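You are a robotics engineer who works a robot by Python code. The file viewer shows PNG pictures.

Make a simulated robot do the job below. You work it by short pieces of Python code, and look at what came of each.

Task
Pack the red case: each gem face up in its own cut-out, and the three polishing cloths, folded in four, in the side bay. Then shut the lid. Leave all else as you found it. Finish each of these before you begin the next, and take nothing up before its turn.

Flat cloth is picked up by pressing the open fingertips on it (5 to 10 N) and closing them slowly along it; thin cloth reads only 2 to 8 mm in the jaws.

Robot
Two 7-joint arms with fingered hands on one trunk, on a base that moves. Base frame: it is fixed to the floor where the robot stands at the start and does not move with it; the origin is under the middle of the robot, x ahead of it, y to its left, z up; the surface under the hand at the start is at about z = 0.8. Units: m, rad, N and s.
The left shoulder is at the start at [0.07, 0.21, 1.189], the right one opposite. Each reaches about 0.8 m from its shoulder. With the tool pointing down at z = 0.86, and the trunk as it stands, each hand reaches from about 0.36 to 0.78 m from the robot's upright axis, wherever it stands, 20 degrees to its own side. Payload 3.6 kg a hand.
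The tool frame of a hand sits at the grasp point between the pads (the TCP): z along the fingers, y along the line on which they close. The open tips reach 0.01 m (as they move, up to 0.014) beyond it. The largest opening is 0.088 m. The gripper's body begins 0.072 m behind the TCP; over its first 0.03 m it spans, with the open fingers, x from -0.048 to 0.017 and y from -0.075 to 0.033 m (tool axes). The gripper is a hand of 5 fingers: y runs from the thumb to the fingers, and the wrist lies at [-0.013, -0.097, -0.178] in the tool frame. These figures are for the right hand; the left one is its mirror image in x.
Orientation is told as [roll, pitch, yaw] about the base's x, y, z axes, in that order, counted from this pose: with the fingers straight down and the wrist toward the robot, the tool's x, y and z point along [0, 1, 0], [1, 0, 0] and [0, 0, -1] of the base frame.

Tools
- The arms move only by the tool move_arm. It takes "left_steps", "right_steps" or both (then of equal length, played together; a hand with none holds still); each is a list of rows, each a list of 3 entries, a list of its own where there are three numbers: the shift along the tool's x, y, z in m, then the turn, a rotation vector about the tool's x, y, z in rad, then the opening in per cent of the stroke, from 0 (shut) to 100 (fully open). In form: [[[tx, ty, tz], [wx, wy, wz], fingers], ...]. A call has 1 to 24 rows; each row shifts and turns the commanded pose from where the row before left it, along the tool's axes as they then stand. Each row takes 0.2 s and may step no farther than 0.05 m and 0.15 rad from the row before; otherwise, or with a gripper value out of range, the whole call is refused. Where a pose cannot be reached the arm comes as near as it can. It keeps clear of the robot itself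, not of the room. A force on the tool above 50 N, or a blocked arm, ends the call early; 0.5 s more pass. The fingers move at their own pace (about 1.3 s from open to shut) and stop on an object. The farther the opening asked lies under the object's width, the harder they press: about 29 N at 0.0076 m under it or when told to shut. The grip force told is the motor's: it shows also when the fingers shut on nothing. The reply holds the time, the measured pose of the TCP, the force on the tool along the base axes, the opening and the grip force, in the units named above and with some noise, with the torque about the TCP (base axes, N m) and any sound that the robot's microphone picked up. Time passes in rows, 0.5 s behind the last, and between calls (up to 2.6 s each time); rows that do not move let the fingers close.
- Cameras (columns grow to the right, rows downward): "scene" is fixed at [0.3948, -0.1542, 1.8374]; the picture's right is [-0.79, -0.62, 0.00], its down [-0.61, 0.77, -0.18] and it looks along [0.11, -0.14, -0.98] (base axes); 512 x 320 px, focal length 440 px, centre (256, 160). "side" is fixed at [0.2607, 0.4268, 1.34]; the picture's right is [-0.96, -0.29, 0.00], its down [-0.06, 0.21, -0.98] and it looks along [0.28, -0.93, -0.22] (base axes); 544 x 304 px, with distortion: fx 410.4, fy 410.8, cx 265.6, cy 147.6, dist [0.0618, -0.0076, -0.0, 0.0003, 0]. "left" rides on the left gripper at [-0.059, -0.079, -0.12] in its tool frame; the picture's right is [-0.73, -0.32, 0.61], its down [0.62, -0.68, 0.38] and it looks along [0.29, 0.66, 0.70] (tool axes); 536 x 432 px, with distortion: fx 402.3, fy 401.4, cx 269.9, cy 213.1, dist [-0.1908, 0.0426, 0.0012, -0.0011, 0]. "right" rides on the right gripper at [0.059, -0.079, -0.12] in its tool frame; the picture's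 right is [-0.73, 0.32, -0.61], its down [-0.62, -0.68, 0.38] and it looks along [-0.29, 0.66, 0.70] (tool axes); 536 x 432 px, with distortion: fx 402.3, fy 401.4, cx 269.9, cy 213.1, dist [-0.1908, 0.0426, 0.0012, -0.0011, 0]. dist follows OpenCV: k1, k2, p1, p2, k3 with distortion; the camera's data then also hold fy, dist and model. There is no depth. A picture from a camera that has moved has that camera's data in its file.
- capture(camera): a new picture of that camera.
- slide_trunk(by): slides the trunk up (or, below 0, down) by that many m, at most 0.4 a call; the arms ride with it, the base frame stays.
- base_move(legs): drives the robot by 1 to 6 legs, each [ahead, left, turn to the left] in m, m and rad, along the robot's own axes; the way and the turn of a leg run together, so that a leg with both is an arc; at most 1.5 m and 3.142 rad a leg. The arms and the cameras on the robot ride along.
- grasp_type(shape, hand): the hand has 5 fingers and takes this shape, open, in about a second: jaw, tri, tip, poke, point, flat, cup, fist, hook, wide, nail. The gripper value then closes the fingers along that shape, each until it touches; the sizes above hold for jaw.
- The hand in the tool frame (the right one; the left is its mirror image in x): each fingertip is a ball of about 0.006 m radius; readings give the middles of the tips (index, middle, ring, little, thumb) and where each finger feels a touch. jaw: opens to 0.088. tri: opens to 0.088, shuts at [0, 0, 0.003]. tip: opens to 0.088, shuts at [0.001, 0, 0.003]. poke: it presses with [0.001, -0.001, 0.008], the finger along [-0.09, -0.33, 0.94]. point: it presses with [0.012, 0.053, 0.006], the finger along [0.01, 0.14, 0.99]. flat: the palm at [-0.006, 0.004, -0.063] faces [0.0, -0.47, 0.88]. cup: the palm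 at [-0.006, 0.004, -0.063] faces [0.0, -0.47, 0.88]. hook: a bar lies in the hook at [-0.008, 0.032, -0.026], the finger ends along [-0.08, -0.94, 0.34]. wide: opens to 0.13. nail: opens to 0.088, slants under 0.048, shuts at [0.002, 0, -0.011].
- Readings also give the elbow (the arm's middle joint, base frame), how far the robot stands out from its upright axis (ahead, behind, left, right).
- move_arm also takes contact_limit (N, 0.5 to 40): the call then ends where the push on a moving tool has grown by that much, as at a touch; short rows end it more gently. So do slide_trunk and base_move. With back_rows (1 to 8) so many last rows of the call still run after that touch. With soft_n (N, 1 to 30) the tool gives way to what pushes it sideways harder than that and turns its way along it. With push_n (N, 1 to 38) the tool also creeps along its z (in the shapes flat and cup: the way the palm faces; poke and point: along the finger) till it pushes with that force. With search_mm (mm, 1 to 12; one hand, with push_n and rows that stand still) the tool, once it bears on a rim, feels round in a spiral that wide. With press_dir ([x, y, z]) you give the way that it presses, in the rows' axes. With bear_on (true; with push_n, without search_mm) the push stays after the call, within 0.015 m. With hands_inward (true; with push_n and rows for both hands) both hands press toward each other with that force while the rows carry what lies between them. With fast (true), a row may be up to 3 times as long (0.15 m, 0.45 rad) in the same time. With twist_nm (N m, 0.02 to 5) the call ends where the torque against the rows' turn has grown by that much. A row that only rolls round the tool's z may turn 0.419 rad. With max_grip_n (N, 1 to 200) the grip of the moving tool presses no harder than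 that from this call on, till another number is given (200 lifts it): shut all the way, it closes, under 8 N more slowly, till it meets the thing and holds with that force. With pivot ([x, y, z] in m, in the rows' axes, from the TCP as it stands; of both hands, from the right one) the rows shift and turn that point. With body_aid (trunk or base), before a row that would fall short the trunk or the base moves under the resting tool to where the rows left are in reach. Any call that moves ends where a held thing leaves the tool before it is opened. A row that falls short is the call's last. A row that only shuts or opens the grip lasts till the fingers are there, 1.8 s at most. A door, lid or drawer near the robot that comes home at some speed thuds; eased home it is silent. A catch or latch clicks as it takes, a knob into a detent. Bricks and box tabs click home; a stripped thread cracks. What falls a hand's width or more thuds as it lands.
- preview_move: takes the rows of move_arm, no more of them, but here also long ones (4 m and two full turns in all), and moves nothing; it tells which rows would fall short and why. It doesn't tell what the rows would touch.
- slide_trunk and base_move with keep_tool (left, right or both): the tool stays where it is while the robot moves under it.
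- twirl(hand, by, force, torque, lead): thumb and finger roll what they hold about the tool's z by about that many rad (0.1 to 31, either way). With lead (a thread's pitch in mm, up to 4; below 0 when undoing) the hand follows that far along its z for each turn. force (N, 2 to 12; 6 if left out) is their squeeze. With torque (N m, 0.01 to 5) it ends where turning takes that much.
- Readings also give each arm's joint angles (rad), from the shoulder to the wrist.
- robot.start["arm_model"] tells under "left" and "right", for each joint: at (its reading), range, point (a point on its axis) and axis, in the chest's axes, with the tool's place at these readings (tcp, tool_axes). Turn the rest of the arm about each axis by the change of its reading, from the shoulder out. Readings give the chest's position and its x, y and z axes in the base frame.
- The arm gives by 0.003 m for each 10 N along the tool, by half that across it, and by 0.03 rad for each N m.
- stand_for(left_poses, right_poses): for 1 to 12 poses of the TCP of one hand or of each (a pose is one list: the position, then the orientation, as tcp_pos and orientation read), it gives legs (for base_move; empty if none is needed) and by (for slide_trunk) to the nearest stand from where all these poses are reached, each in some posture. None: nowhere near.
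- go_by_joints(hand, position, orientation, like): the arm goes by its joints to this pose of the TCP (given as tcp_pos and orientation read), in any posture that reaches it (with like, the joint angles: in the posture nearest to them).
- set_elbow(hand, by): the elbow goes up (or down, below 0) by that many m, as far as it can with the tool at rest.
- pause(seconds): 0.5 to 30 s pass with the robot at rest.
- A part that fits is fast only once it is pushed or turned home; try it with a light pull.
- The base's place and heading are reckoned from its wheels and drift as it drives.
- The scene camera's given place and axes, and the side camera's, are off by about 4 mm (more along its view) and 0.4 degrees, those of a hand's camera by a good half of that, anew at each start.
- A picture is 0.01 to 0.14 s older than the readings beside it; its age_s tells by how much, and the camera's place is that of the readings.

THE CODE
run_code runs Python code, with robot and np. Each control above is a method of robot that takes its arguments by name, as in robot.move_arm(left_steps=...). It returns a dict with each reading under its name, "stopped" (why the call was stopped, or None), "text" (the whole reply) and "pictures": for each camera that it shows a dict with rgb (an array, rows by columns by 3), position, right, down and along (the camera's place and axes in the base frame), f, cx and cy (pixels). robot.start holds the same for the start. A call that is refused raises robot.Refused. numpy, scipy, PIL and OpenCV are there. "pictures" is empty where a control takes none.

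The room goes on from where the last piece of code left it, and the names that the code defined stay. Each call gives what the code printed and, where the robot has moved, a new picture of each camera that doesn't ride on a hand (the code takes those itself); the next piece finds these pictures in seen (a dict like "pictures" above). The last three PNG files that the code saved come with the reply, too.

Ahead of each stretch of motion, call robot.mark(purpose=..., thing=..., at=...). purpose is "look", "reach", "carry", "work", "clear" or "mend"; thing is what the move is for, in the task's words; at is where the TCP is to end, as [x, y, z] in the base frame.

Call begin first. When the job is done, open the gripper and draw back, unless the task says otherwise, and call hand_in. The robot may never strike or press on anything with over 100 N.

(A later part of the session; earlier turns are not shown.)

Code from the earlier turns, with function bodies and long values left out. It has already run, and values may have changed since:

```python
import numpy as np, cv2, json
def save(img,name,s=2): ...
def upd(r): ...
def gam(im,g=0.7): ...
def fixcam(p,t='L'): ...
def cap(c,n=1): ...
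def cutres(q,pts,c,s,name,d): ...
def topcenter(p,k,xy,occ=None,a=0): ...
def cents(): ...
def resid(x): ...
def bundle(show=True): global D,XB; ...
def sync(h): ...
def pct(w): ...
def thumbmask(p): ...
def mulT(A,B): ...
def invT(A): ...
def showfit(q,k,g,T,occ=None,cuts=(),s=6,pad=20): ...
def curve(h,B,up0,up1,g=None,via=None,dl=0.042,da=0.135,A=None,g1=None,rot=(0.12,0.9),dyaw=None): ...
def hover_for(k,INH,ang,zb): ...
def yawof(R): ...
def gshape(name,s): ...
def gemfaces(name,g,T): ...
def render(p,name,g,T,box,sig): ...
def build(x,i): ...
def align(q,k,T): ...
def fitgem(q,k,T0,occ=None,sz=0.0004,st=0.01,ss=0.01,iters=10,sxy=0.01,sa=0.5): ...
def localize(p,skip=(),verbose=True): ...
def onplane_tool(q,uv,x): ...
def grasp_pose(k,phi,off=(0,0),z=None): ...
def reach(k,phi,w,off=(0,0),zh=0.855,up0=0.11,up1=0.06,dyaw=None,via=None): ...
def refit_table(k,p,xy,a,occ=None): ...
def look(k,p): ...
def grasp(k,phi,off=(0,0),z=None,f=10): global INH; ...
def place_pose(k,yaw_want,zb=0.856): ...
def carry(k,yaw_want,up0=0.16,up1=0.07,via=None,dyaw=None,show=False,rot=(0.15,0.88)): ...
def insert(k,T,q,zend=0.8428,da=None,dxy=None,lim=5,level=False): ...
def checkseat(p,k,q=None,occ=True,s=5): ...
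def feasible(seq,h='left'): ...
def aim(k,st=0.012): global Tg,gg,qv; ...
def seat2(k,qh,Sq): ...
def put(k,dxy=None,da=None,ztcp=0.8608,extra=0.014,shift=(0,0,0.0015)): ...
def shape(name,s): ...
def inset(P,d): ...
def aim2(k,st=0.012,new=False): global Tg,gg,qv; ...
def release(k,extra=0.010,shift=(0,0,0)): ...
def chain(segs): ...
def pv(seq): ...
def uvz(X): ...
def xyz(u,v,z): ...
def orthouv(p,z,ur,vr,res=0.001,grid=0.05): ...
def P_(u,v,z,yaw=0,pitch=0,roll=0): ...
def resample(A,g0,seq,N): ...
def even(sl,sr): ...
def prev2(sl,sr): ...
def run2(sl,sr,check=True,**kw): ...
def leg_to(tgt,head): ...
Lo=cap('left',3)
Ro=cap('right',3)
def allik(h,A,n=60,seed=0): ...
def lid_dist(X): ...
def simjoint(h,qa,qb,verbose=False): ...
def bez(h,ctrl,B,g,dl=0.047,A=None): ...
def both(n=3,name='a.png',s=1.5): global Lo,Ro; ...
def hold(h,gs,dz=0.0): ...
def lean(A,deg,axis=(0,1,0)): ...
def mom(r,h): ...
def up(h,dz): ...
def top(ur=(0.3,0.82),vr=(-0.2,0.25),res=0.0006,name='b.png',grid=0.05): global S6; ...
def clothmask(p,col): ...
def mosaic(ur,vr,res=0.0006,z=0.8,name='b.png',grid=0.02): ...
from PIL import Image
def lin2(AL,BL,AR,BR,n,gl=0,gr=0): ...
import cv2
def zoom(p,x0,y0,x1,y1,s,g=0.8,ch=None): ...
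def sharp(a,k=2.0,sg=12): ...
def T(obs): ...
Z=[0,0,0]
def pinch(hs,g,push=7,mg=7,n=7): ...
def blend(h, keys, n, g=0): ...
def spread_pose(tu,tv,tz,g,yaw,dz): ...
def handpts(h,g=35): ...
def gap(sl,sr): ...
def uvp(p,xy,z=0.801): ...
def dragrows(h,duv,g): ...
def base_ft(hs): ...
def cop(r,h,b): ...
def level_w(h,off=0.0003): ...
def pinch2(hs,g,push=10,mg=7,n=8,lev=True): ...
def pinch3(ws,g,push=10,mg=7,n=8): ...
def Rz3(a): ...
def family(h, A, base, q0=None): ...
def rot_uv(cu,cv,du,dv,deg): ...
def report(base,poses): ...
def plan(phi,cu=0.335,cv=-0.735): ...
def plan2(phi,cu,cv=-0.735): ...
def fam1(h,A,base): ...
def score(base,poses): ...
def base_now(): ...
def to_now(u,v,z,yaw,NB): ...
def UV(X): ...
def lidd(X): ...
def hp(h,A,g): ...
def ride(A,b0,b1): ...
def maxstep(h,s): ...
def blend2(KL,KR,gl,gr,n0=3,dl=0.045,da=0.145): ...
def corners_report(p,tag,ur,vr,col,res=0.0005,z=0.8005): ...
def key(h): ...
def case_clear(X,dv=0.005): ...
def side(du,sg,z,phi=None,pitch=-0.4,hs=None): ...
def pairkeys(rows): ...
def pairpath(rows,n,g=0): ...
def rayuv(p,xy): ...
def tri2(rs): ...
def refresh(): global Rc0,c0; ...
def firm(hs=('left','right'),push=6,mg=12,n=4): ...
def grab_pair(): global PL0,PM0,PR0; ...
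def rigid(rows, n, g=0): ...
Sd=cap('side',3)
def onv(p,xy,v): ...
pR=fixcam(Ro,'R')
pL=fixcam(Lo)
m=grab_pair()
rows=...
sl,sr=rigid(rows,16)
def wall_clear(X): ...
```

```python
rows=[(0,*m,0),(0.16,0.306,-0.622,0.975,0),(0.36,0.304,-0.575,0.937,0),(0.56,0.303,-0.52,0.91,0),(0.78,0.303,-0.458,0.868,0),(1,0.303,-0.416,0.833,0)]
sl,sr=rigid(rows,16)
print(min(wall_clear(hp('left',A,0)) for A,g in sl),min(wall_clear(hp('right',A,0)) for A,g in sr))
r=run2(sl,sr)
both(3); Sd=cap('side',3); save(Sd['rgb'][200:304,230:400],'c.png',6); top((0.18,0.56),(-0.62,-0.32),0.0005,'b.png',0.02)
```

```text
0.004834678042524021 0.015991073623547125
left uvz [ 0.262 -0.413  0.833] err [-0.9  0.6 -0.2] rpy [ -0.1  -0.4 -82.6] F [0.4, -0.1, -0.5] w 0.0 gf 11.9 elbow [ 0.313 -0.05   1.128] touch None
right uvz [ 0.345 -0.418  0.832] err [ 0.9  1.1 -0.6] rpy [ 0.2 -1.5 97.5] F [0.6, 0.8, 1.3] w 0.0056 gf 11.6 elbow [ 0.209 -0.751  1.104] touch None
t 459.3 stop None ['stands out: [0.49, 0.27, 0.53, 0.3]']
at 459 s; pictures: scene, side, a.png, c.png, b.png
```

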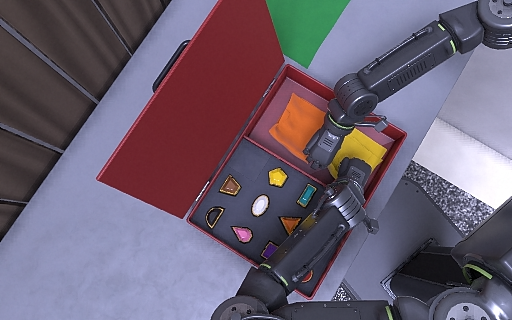

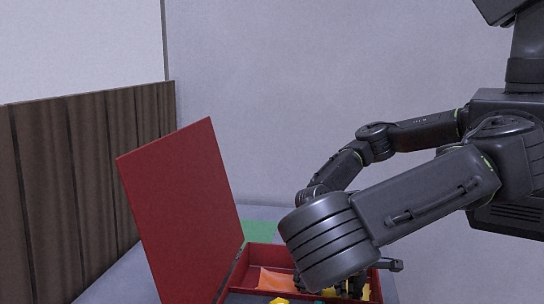

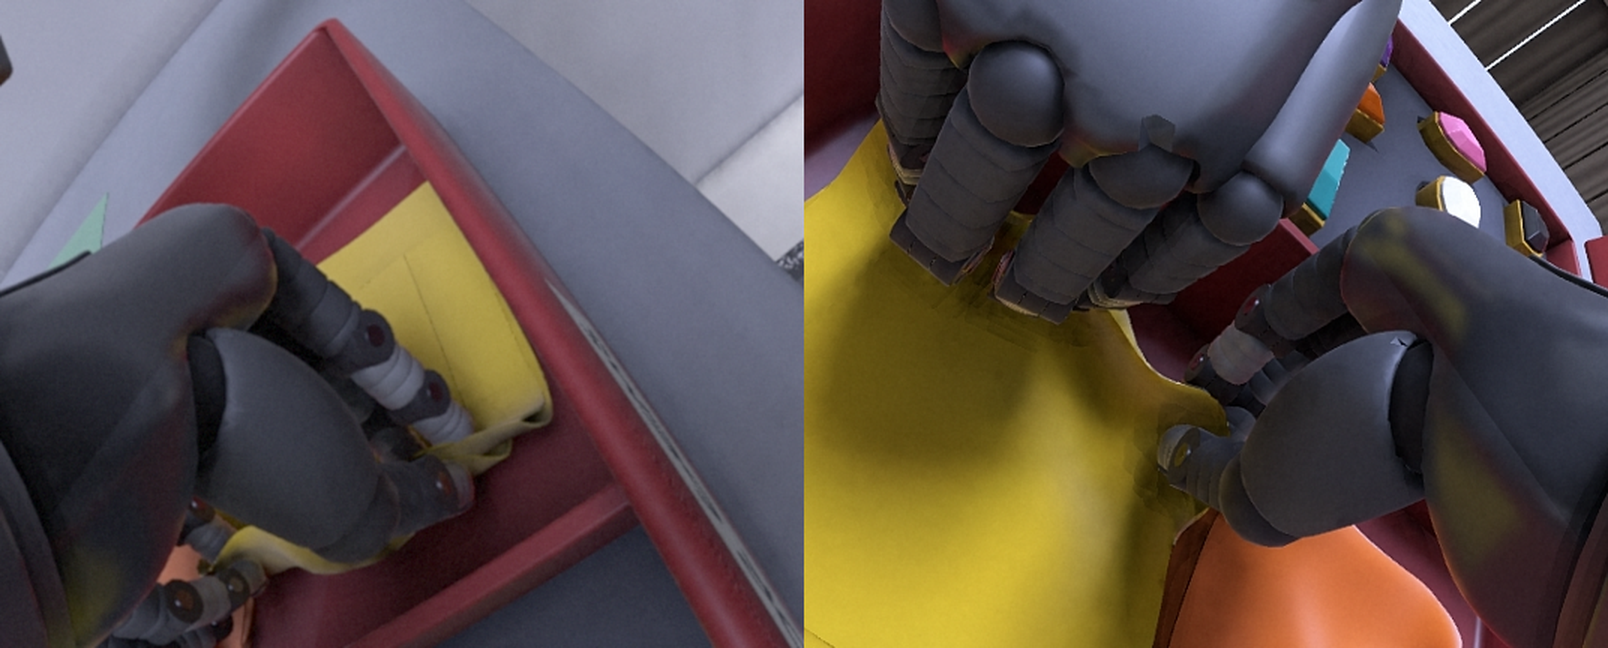

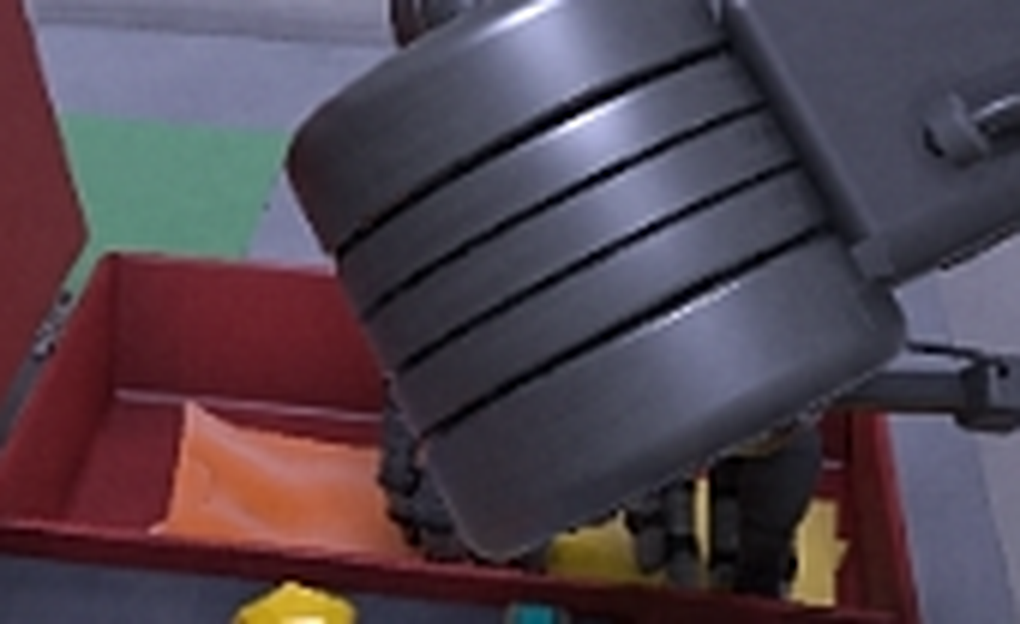

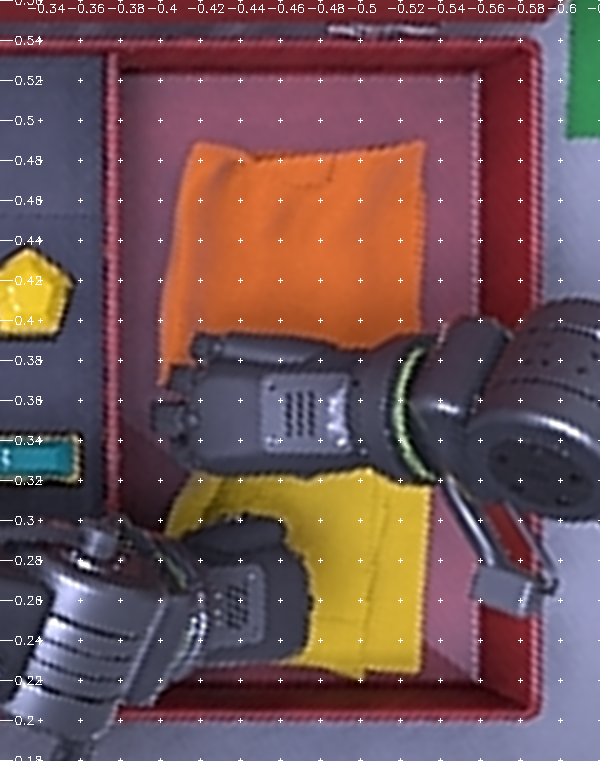

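```python
Lo=cap('left',6); Ro=cap('right',4)
def enh(im,lo=1,hi=99):
    im=im.astype(float); g=im.mean(2); a,b=np.percentile(g,[lo,hi]); return np.clip((im-a)/(b-a)*220+15,0,255).astype(np.uint8)
def crop(p,x0,y0,x1,y1,s,name):
    im=np.array(p['rgb'])[y0:y1,x0:x1].astype(np.uint8)
    im=cv2.resize(im,None,fx=s,fy=s,interpolation=cv2.INTER_CUBIC).astype(float)
    im=im+1.2*(im-cv2.GaussianBlur(im,(0,0),s*1.6))
    Image.fromarray(enh(np.clip(im,0,255))).save(name)
crop(Lo,190,100,400,340,4.5,'a.png'); crop(Ro,0,60,330,432,3,'b.png')
S6=cap('scene',6); crop(S6,325,120,400,185,12,'c.png')
```

```text
at 459 s; pictures: a.png, b.png, c.png
```

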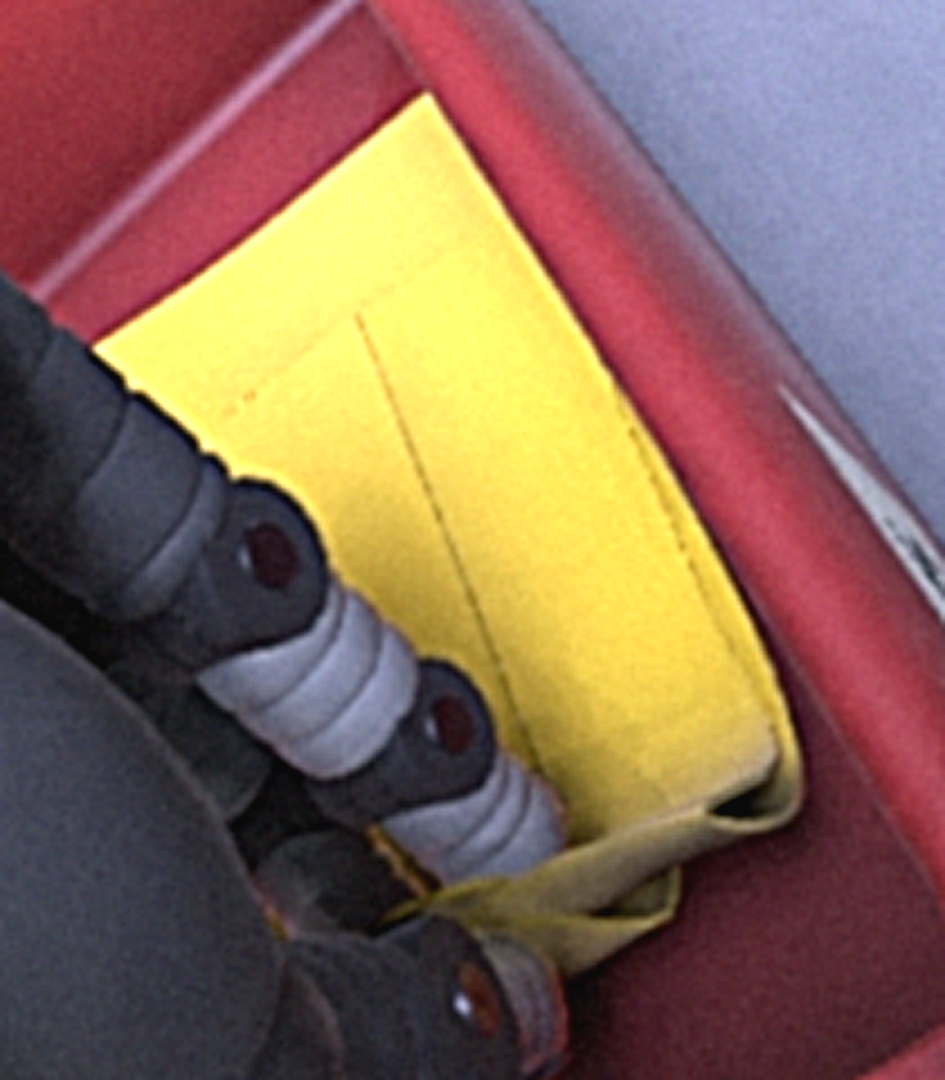

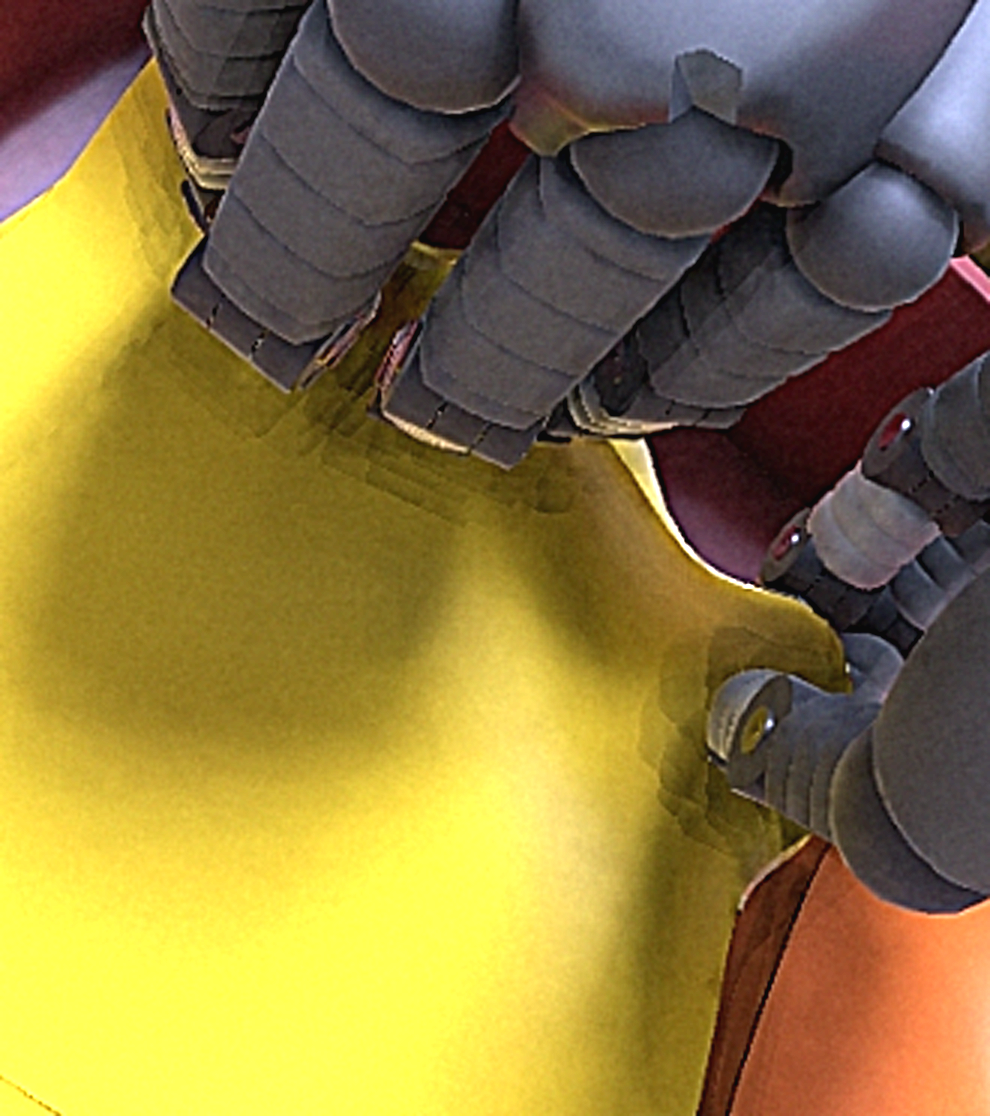

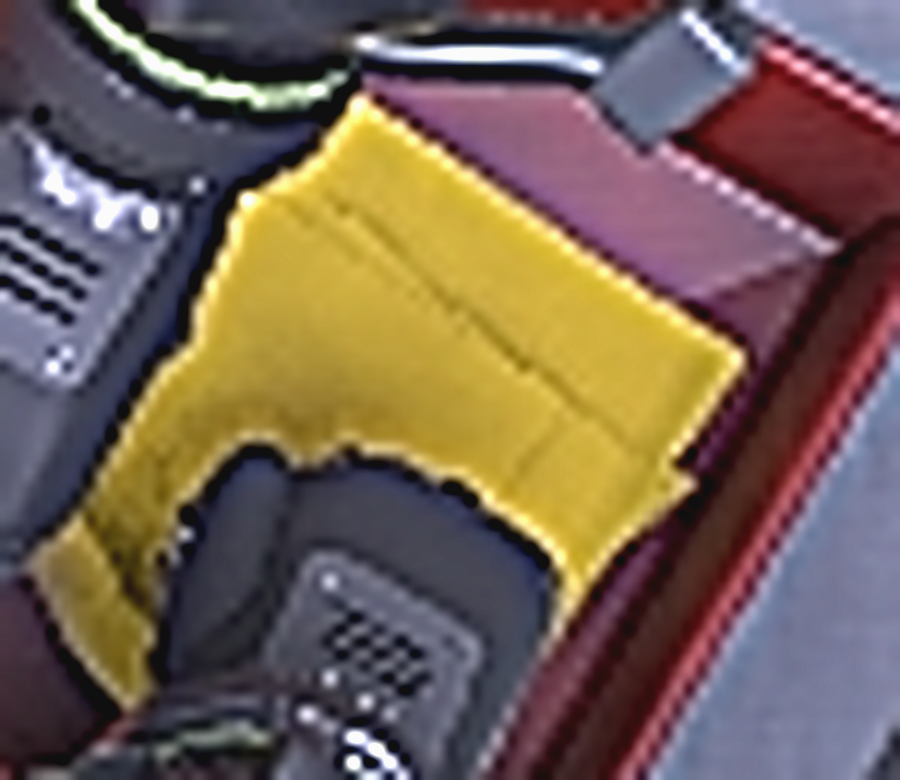

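```python
robot.mark(purpose='clear',thing='yellow polishing cloth',at=list(map(float,xyz(0.303,-0.42,0.92))))
sync('left'); sync('right'); m=grab_pair()
# left eases on a little; the right hand, which has more room, goes on further and lays the fold over
kl=key('left'); kr=key('right')
KL=[(0,*kl),(0.25,kl[0],kl[1]-0.001,0.833,kl[3],kl[4]),(0.6,kl[0],kl[1]+0.006,0.842,kl[3],kl[4]),(1,kl[0],kl[1]+0.004,0.875,kl[3],kl[4])]
KR=[(0,*kr),(0.25,kr[0],kr[1]+0.001,0.830,kr[3],kr[4]),(0.6,kr[0],kr[1]+0.014,0.838,kr[3],kr[4]),(1,kr[0]+0.003,kr[1]+0.012,0.875,kr[3],kr[4])]
sl=blend('left',KL,7,18); sr=blend('right',KR,7,18)
print([round(float(wall_clear(hp('left',A,g))),3) for A,g in sl]); print([round(float(wall_clear(hp('right',A,g))),3) for A,g in sr]); print(gap(sl,sr))
r=run2(sl,sr)
both(3); top((0.18,0.56),(-0.62,-0.32),0.0005,'b.png',0.02)
```

```text
[0.003, 0.003, 0.0, 0.0, 0.0, 0.0, 0.004]
[0.01, 0.009, 0.003, 0.0, 0.0, 0.003, 0.016]
[0.015 0.015 0.016 0.016 0.016 0.017 0.018]
left uvz [ 0.262 -0.409  0.875] err [ 0.2 -0.4 -0.5] rpy [ -0.1  -0.4 -82.5] F [-0.2, -0.1, -0.5] w 0.0162 gf 0.0 elbow [ 0.31  -0.041  1.155] touch None
right uvz [ 0.347 -0.406  0.875] err [-0.7 -0.1 -0.2] rpy [-0.4 -1.3 97.5] F [0.4, 0.0, 0.6] w 0.0164 gf 0.0 elbow [ 0.216 -0.75   1.128] touch None
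t 461.2 stop None ['stands out: [0.48, 0.27, 0.54, 0.3]']
at 461 s; pictures: scene, side, a.png, b.png
```

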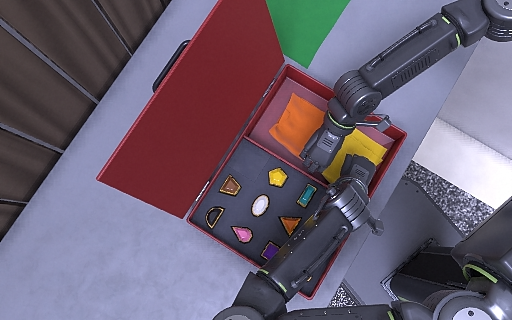

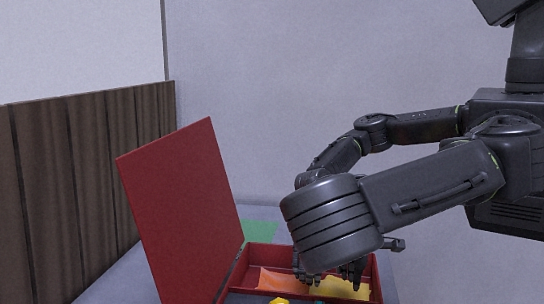

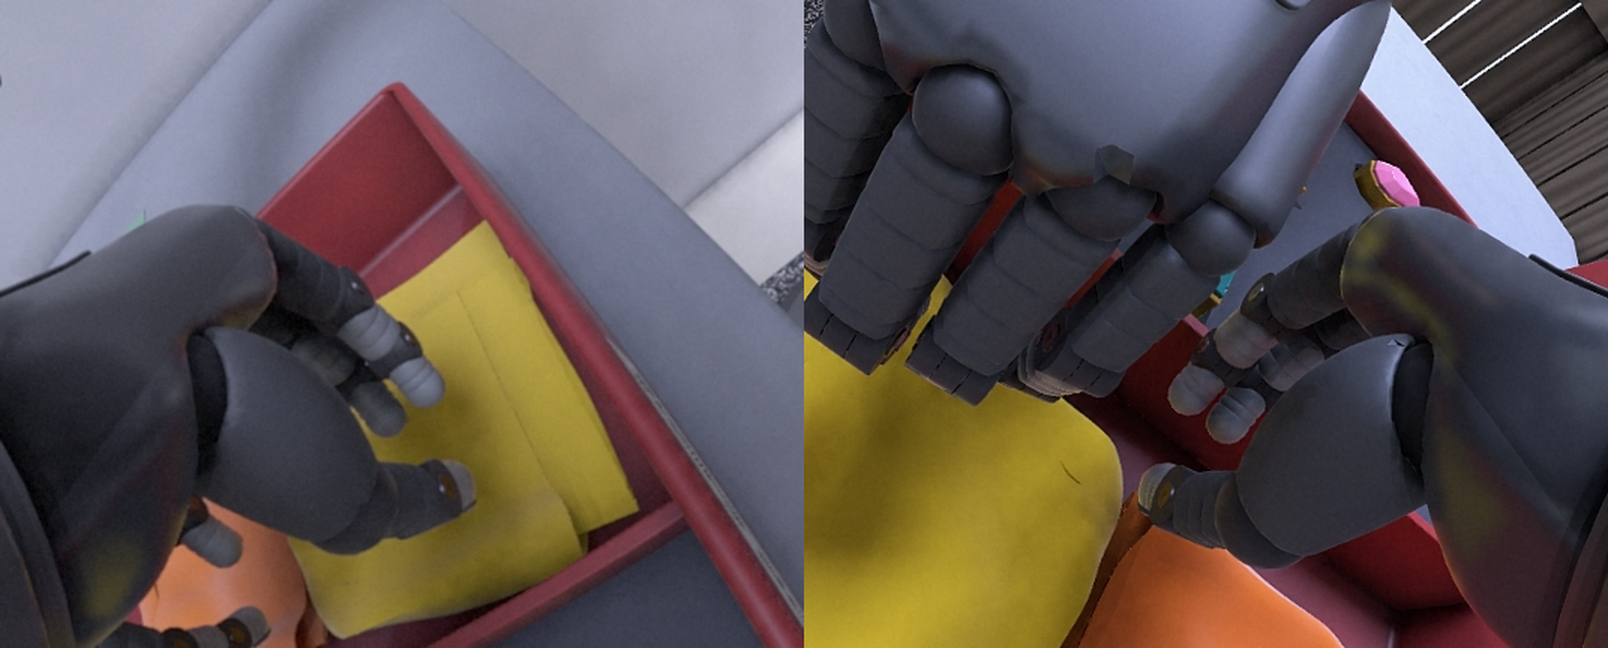

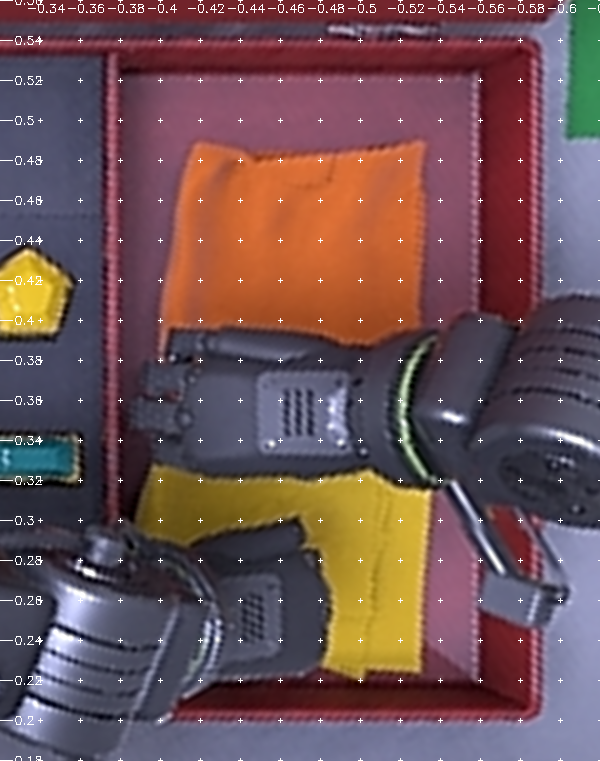

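```python
refresh(); b=base_now()
for nm,h,A in [('dragL0','left',P_(0.53,-0.63,0.81,yaw=-15)),('dragR0','right',P_(0.53,-0.83,0.81,yaw=0)),('dragL1','left',P_(0.31,-0.63,0.81,yaw=-15)),('dragR1','right',P_(0.31,-0.83,0.81,yaw=0)),('p1L','left',P_(0.40,-0.62,0.81)),('p1R','right',P_(0.40,-0.84,0.81)),('hangR','right',P_(0.25,-0.825,0.95,yaw=-17)),('hangL','left',P_(0.315,-0.615,0.95,yaw=-17))]:
    o=family(h,A,b); print(nm,len(o),np.round(o[np.argmax(o[:,10])],2) if len(o) else None, np.round(o[:,8].min(),3) if len(o) else None)
A=P_(0.53,-0.63,0.81,yaw=-15); print(lidd(hp('left',A,52)).min(),case_clear(hp('left',A,52)).min(),gap([(A,52)],[(P_(0.53,-0.83,0.81),52)]))
kl=key('left'); kr=key('right')
KL=[(0,*kl),(0.45,0.266,-0.418,0.878,-90,-0.4),(0.75,0.283,-0.44,0.855,-90,-0.4),(1,0.286,-0.444,0.826,-90,-0.4)]
KR=[(0,*kr),(0.22,0.36,-0.45,0.918,85,0),(0.55,0.43,-0.63,0.935,52,0),(1,0.515,-0.82,0.885,3,-0.4)]
sl,sr=blend2(KL,KR,18,52,n0=8)
print(len(sl),gap(sl,sr)); print([round(float(wall_clear(hp('left',A,g))),3) for A,g in sl]); print([round(float(wall_clear(hp('right',A,g))),3) for A,g in sr]); print([round(float(lidd(hp('right',A,g)).min()),3) for A,g in sr])
print(prev2(sl,sr))
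```

```text
dragL0 14 [ 1.27  0.03 -1.79  0.96  0.76 -0.98  1.37  0.34 -0.34  1.09  0.43] -0.366
dragR0 14 [ 1.16  0.45 -1.43  0.76  1.34 -0.63 -0.01  0.16 -0.81  1.08  0.73] -0.815
dragL1 12 [ 1.56 -0.16 -2.24  1.68  0.84 -1.25  2.25  0.33 -0.39  1.17  0.17] -0.39
dragR1 14 [ 1.14  1.19 -1.71  1.86  0.73 -0.56  0.8  -0.03 -0.93  1.13  0.65] -0.928
p1L 12 [ 1.55 -0.12 -2.25  1.43  0.99 -1.2   2.19  0.34 -0.38  1.17  0.22] -0.378
p1R 14 [ 1.19  0.94 -1.68  1.51  1.   -0.55  0.55  0.04 -0.91  1.11  0.86] -0.906
hangR 14 [ 1.77  1.48 -2.02  2.33  0.84 -0.99  1.06 -0.1  -0.93  1.19  0.18] -0.932
hangL 14 [ 1.94 -0.04 -2.08  1.94  1.12 -1.25  2.15  0.33 -0.35  1.29  0.17] -0.354
0.01661549084447837 0.013669063273572745 [0.058]
16 [0.02  0.022 0.027 0.034 0.05  0.078 0.112 0.149 0.18  0.205 0.218 0.231 0.246 0.26  0.275 0.289]
[0.004, 0.005, 0.007, 0.008, 0.01, 0.011, 0.013, 0.014, 0.016, 0.021, 0.027, 0.03, 0.031, 0.032, 0.033, 0.033]
[0.023, 0.042, 0.06, 0.059, 0.049, 0.051, 0.055, 0.057, 0.069, 0.089, 0.111, 0.135, 0.161, 0.188, 0.215, 0.221]
[0.139, 0.139, 0.136, 0.13, 0.118, 0.101, 0.084, 0.07, 0.08, 0.096, 0.106, 0.125, 0.15, 0.178, 0.208, 0.219]
['every row is in reach']
at 461 s; pictures: scene, side
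```

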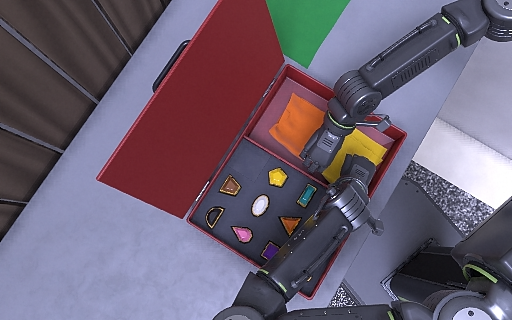

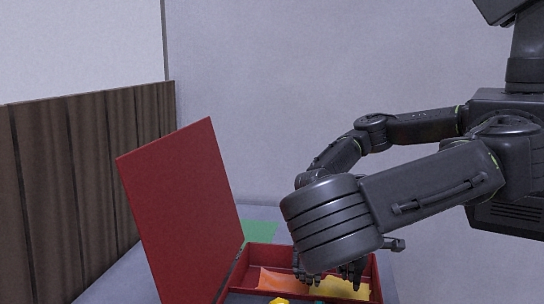

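```python
robot.mark(purpose='reach',thing='yellow polishing cloth (smooth its upper half)',at=list(map(float,xyz(0.286,-0.444,0.826))))
r=run2(sl,sr)
both(3); top((0.18,0.56),(-0.62,-0.32),0.0005,'b.png',0.02)
Image.fromarray(gam(orthouv(fixcam(Lo),0.811,(0.2,0.38),(-0.57,-0.36),0.0003,0.02))).save('c.png')
```

```text
left uvz [ 0.286 -0.446  0.826] err [ 0.3 -1.4  0. ] rpy [ -0.3  -0.4 -83.6] F [0.0, -0.1, 0.2] w 0.0162 gf 0.0 elbow [ 0.336 -0.086  1.128] touch None
right uvz [ 0.513 -0.821  0.886] err [-1.4 -0.7  1. ] rpy [-0.3 -0.4  9.2] F [-1.1, 0.4, 0.1] w 0.0446 gf 0.1 elbow [ 0.144 -0.861  1.17 ] touch None
t 465.7 stop None ['stands out: [0.73, 0.27, 0.5, 0.44]']
at 466 s; pictures: scene, side, a.png, b.png, c.png
```

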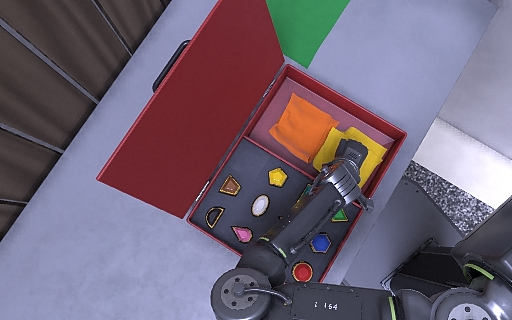

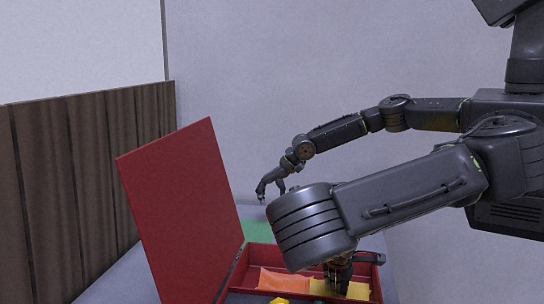

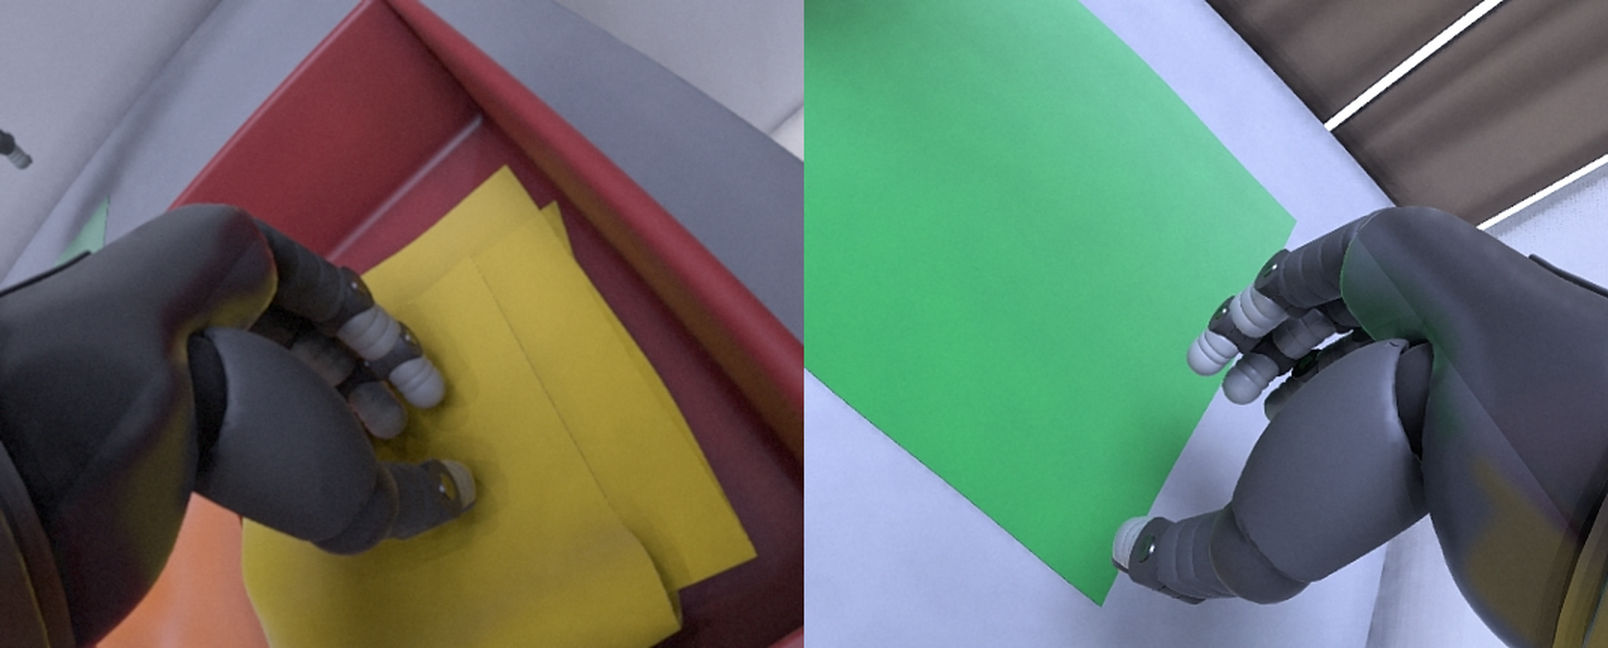

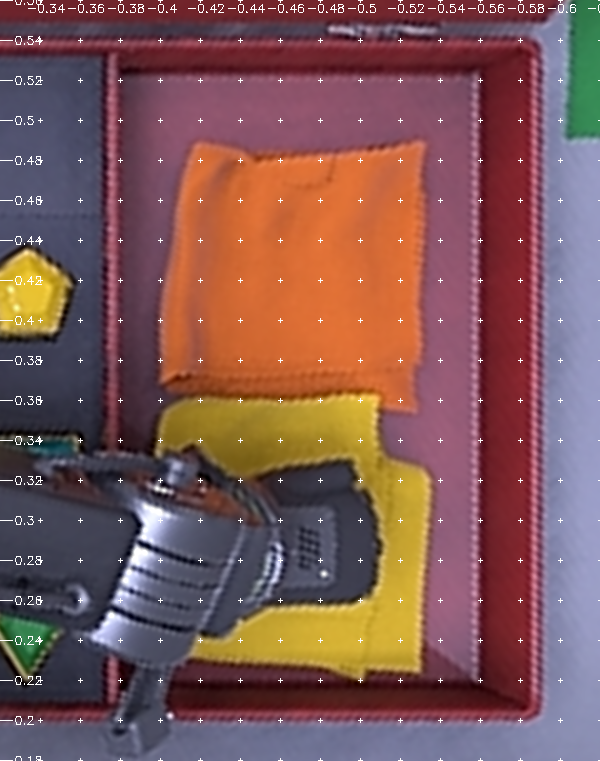

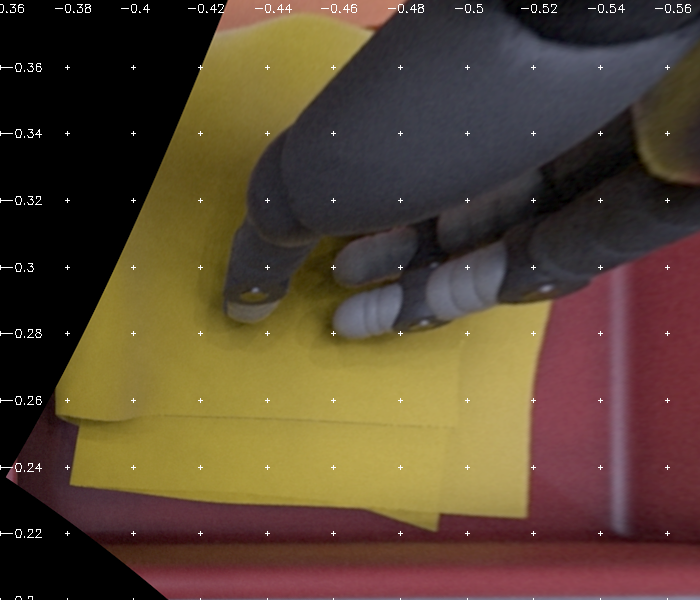

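```python
robot.mark(purpose='work',thing='yellow polishing cloth (smooth its upper half)',at=list(map(float,xyz(0.286,-0.466,0.816))))
sync('left')
rows=[[Z,Z,18]]*4+dragrows('left',[(0,-0.005)]*4,18)
r=upd(robot.move_arm(left_steps=rows,push_n=2)); sync('left'); print(r['stopped'],uvz(r['left_tcp_pos']),r['left_force'],r.get('left_touch'))
both(3); top((0.18,0.56),(-0.62,-0.32),0.0005,'b.png',0.02)
Image.fromarray(gam(orthouv(fixcam(Lo),0.808,(0.2,0.38),(-0.57,-0.36),0.0003,0.02))).save('c.png')
```

```text
None [ 0.286 -0.465  0.822] [-0.2, 0.2, -0.3] None
at 468 s; pictures: scene, side, a.png, b.png, c.png
```

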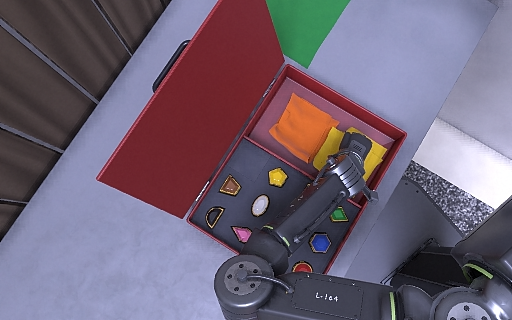

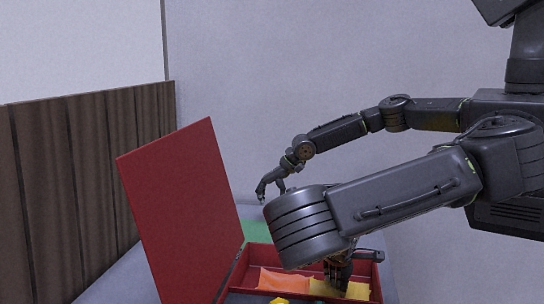

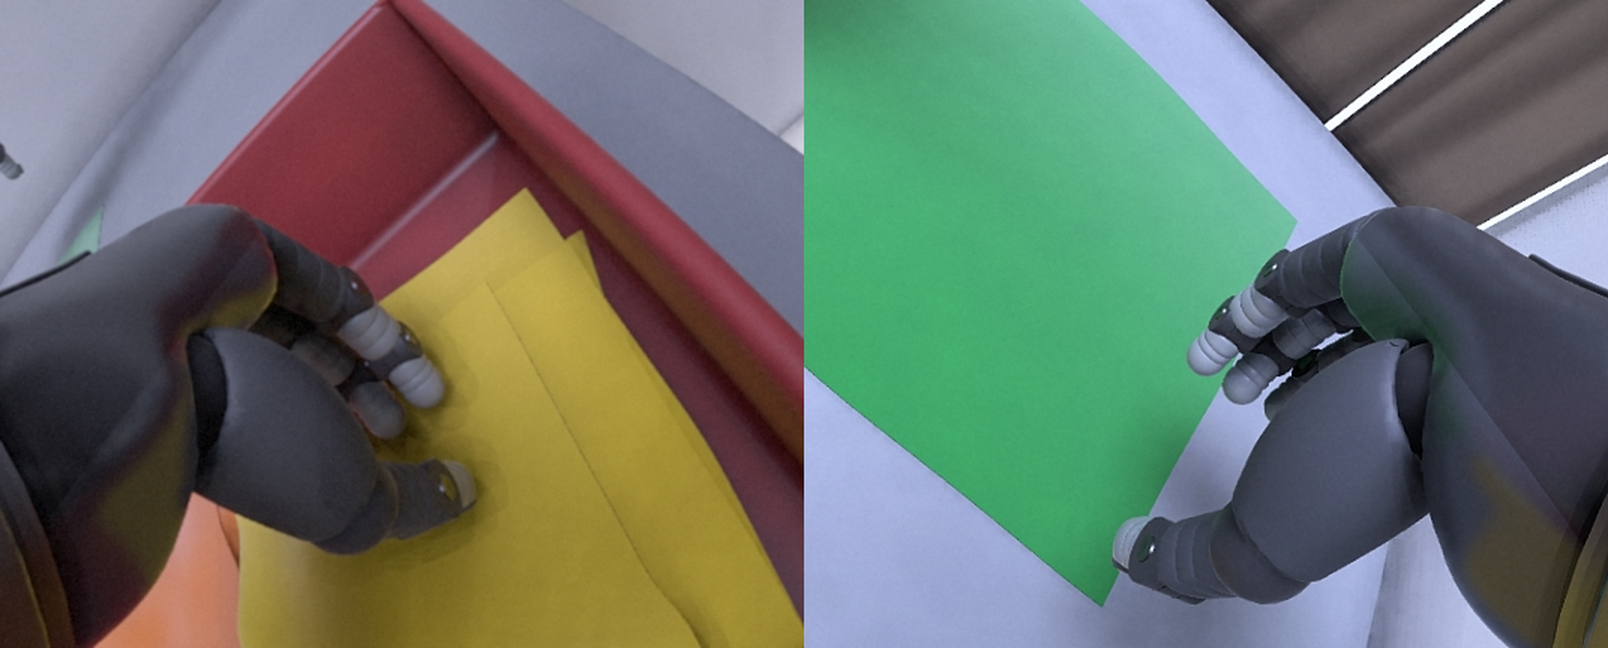

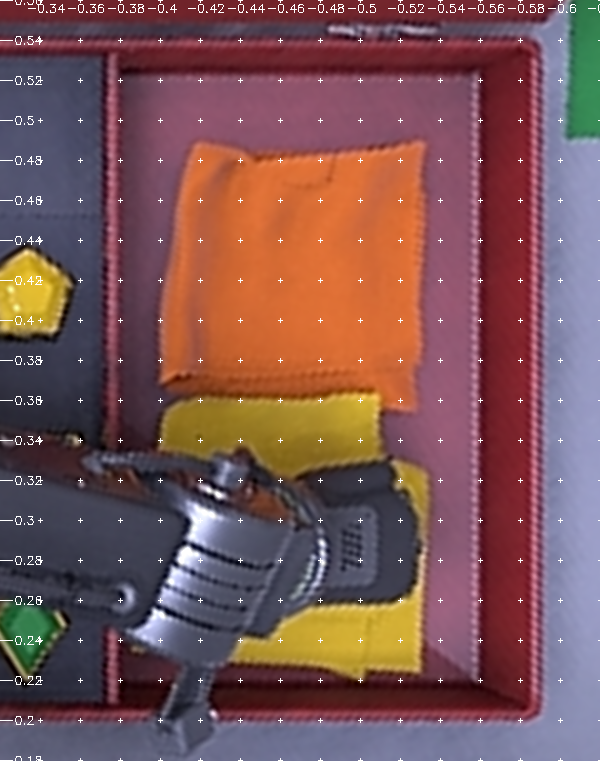

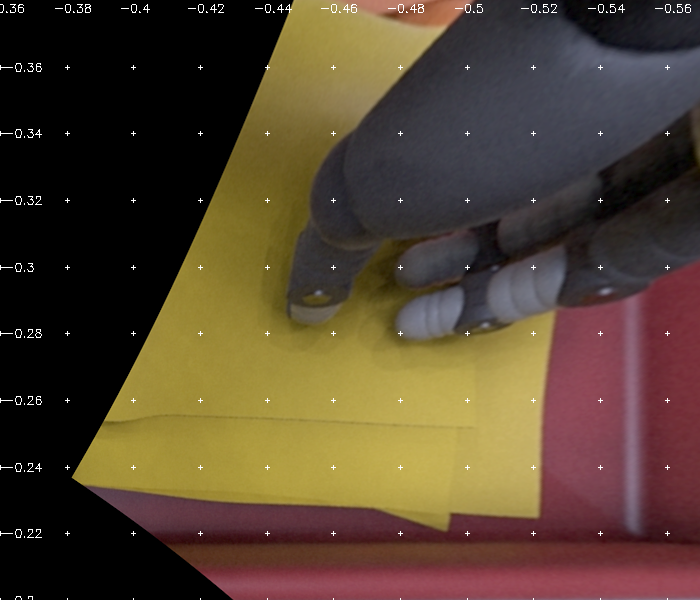

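```python
robot.mark(purpose='work',thing='yellow polishing cloth (smooth its upper half)',at=list(map(float,xyz(0.286,-0.483,0.816))))
r=upd(robot.move_arm(left_steps=[[[0,0,0.004],Z,18]]+[[Z,Z,18]]*3,push_n=3,bear_on=True)); sync('left'); print(r['stopped'],uvz(r['left_tcp_pos']),r['left_force'],r.get('left_touch'))
if r['left_force'][2]>1.0 or r.get('left_touch'):
    r=upd(robot.move_arm(left_steps=dragrows('left',[(0,-0.006)]*3,18),push_n=2)); sync('left'); print(r['stopped'],uvz(r['left_tcp_pos']),r['left_force'],r.get('left_touch'))
both(3); top((0.18,0.56),(-0.62,-0.32),0.0005,'b.png',0.02)
Image.fromarray(gam(orthouv(fixcam(Lo),0.808,(0.2,0.38),(-0.57,-0.36),0.0003,0.02))).save('c.png')
```

```text
None [ 0.286 -0.466  0.818] [0.0, -0.3, 4.9] None
None [ 0.286 -0.483  0.818] [-0.7, 1.0, 1.6] None
at 470 s; pictures: scene, side, a.png, b.png, c.png
```

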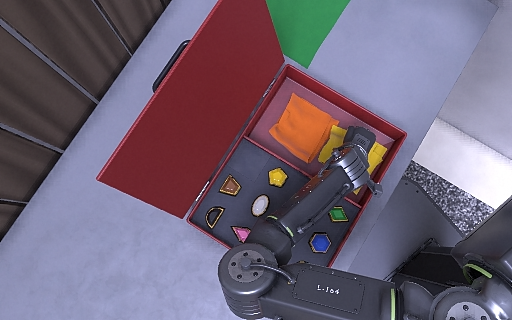

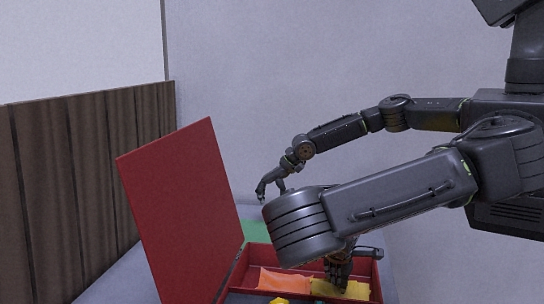

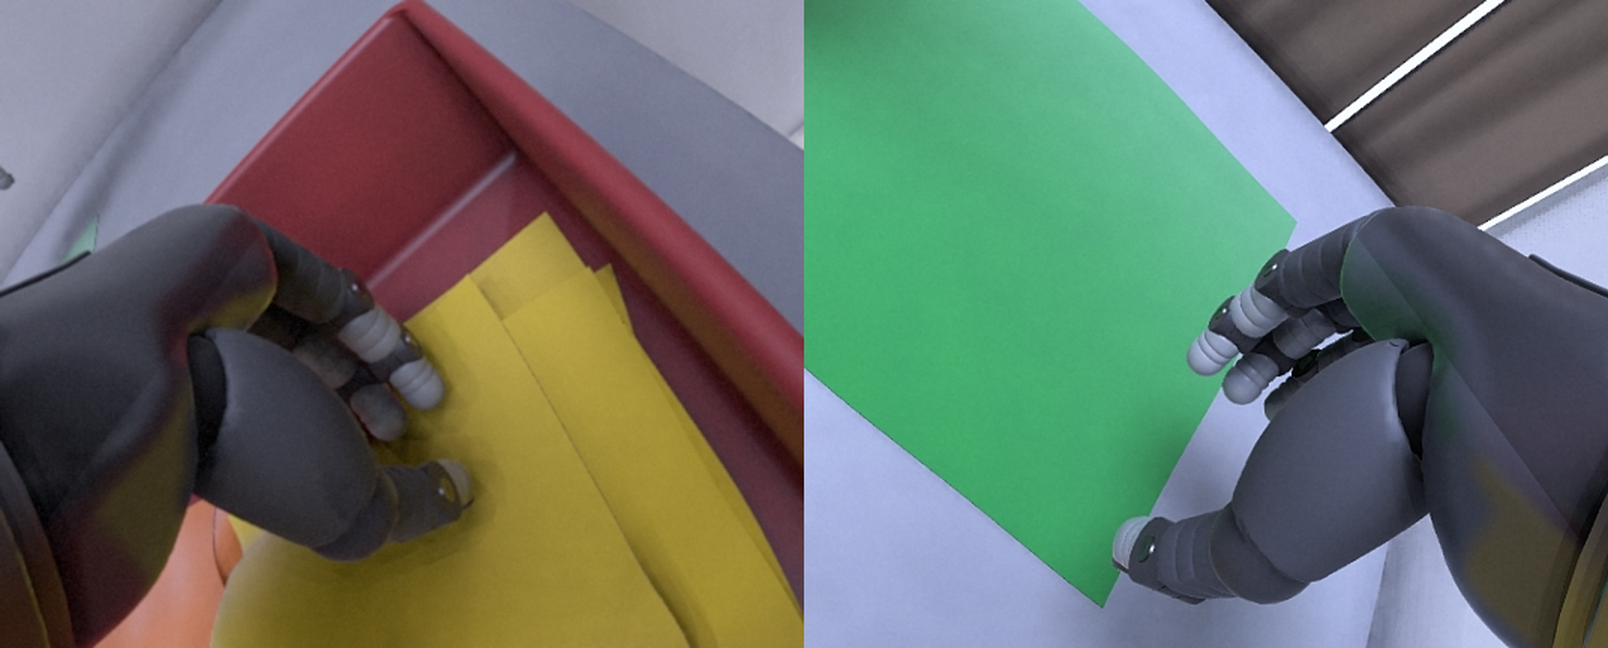

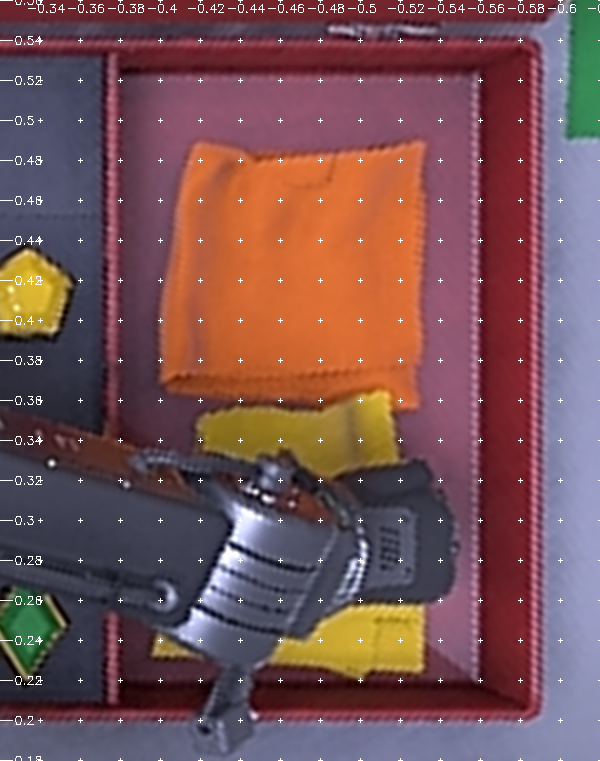

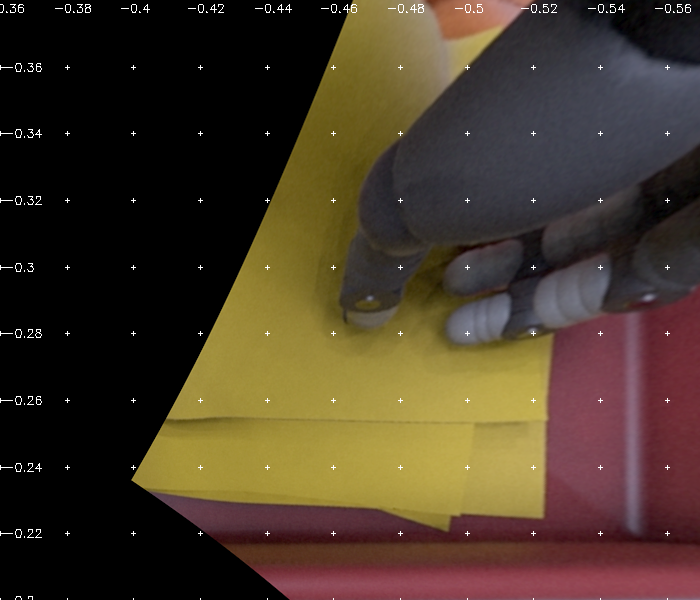

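```python
robot.mark(purpose='work',thing='yellow polishing cloth (smooth its upper half)',at=list(map(float,xyz(0.271,-0.479,0.818))))
r=upd(robot.move_arm(left_steps=dragrows('left',[(-0.005,0.0012)]*3,18),push_n=2)); sync('left'); print(r['stopped'],uvz(r['left_tcp_pos']),r['left_force'],r.get('left_touch'))
both(3); top((0.18,0.56),(-0.62,-0.32),0.0005,'b.png',0.02)
Image.fromarray(gam(orthouv(fixcam(Lo),0.808,(0.2,0.38),(-0.57,-0.36),0.0003,0.02))).save('c.png')
```

```text
None [ 0.271 -0.48   0.818] [1.1, 0.3, 1.8] None
at 472 s; pictures: scene, side, a.png, b.png, c.png
```

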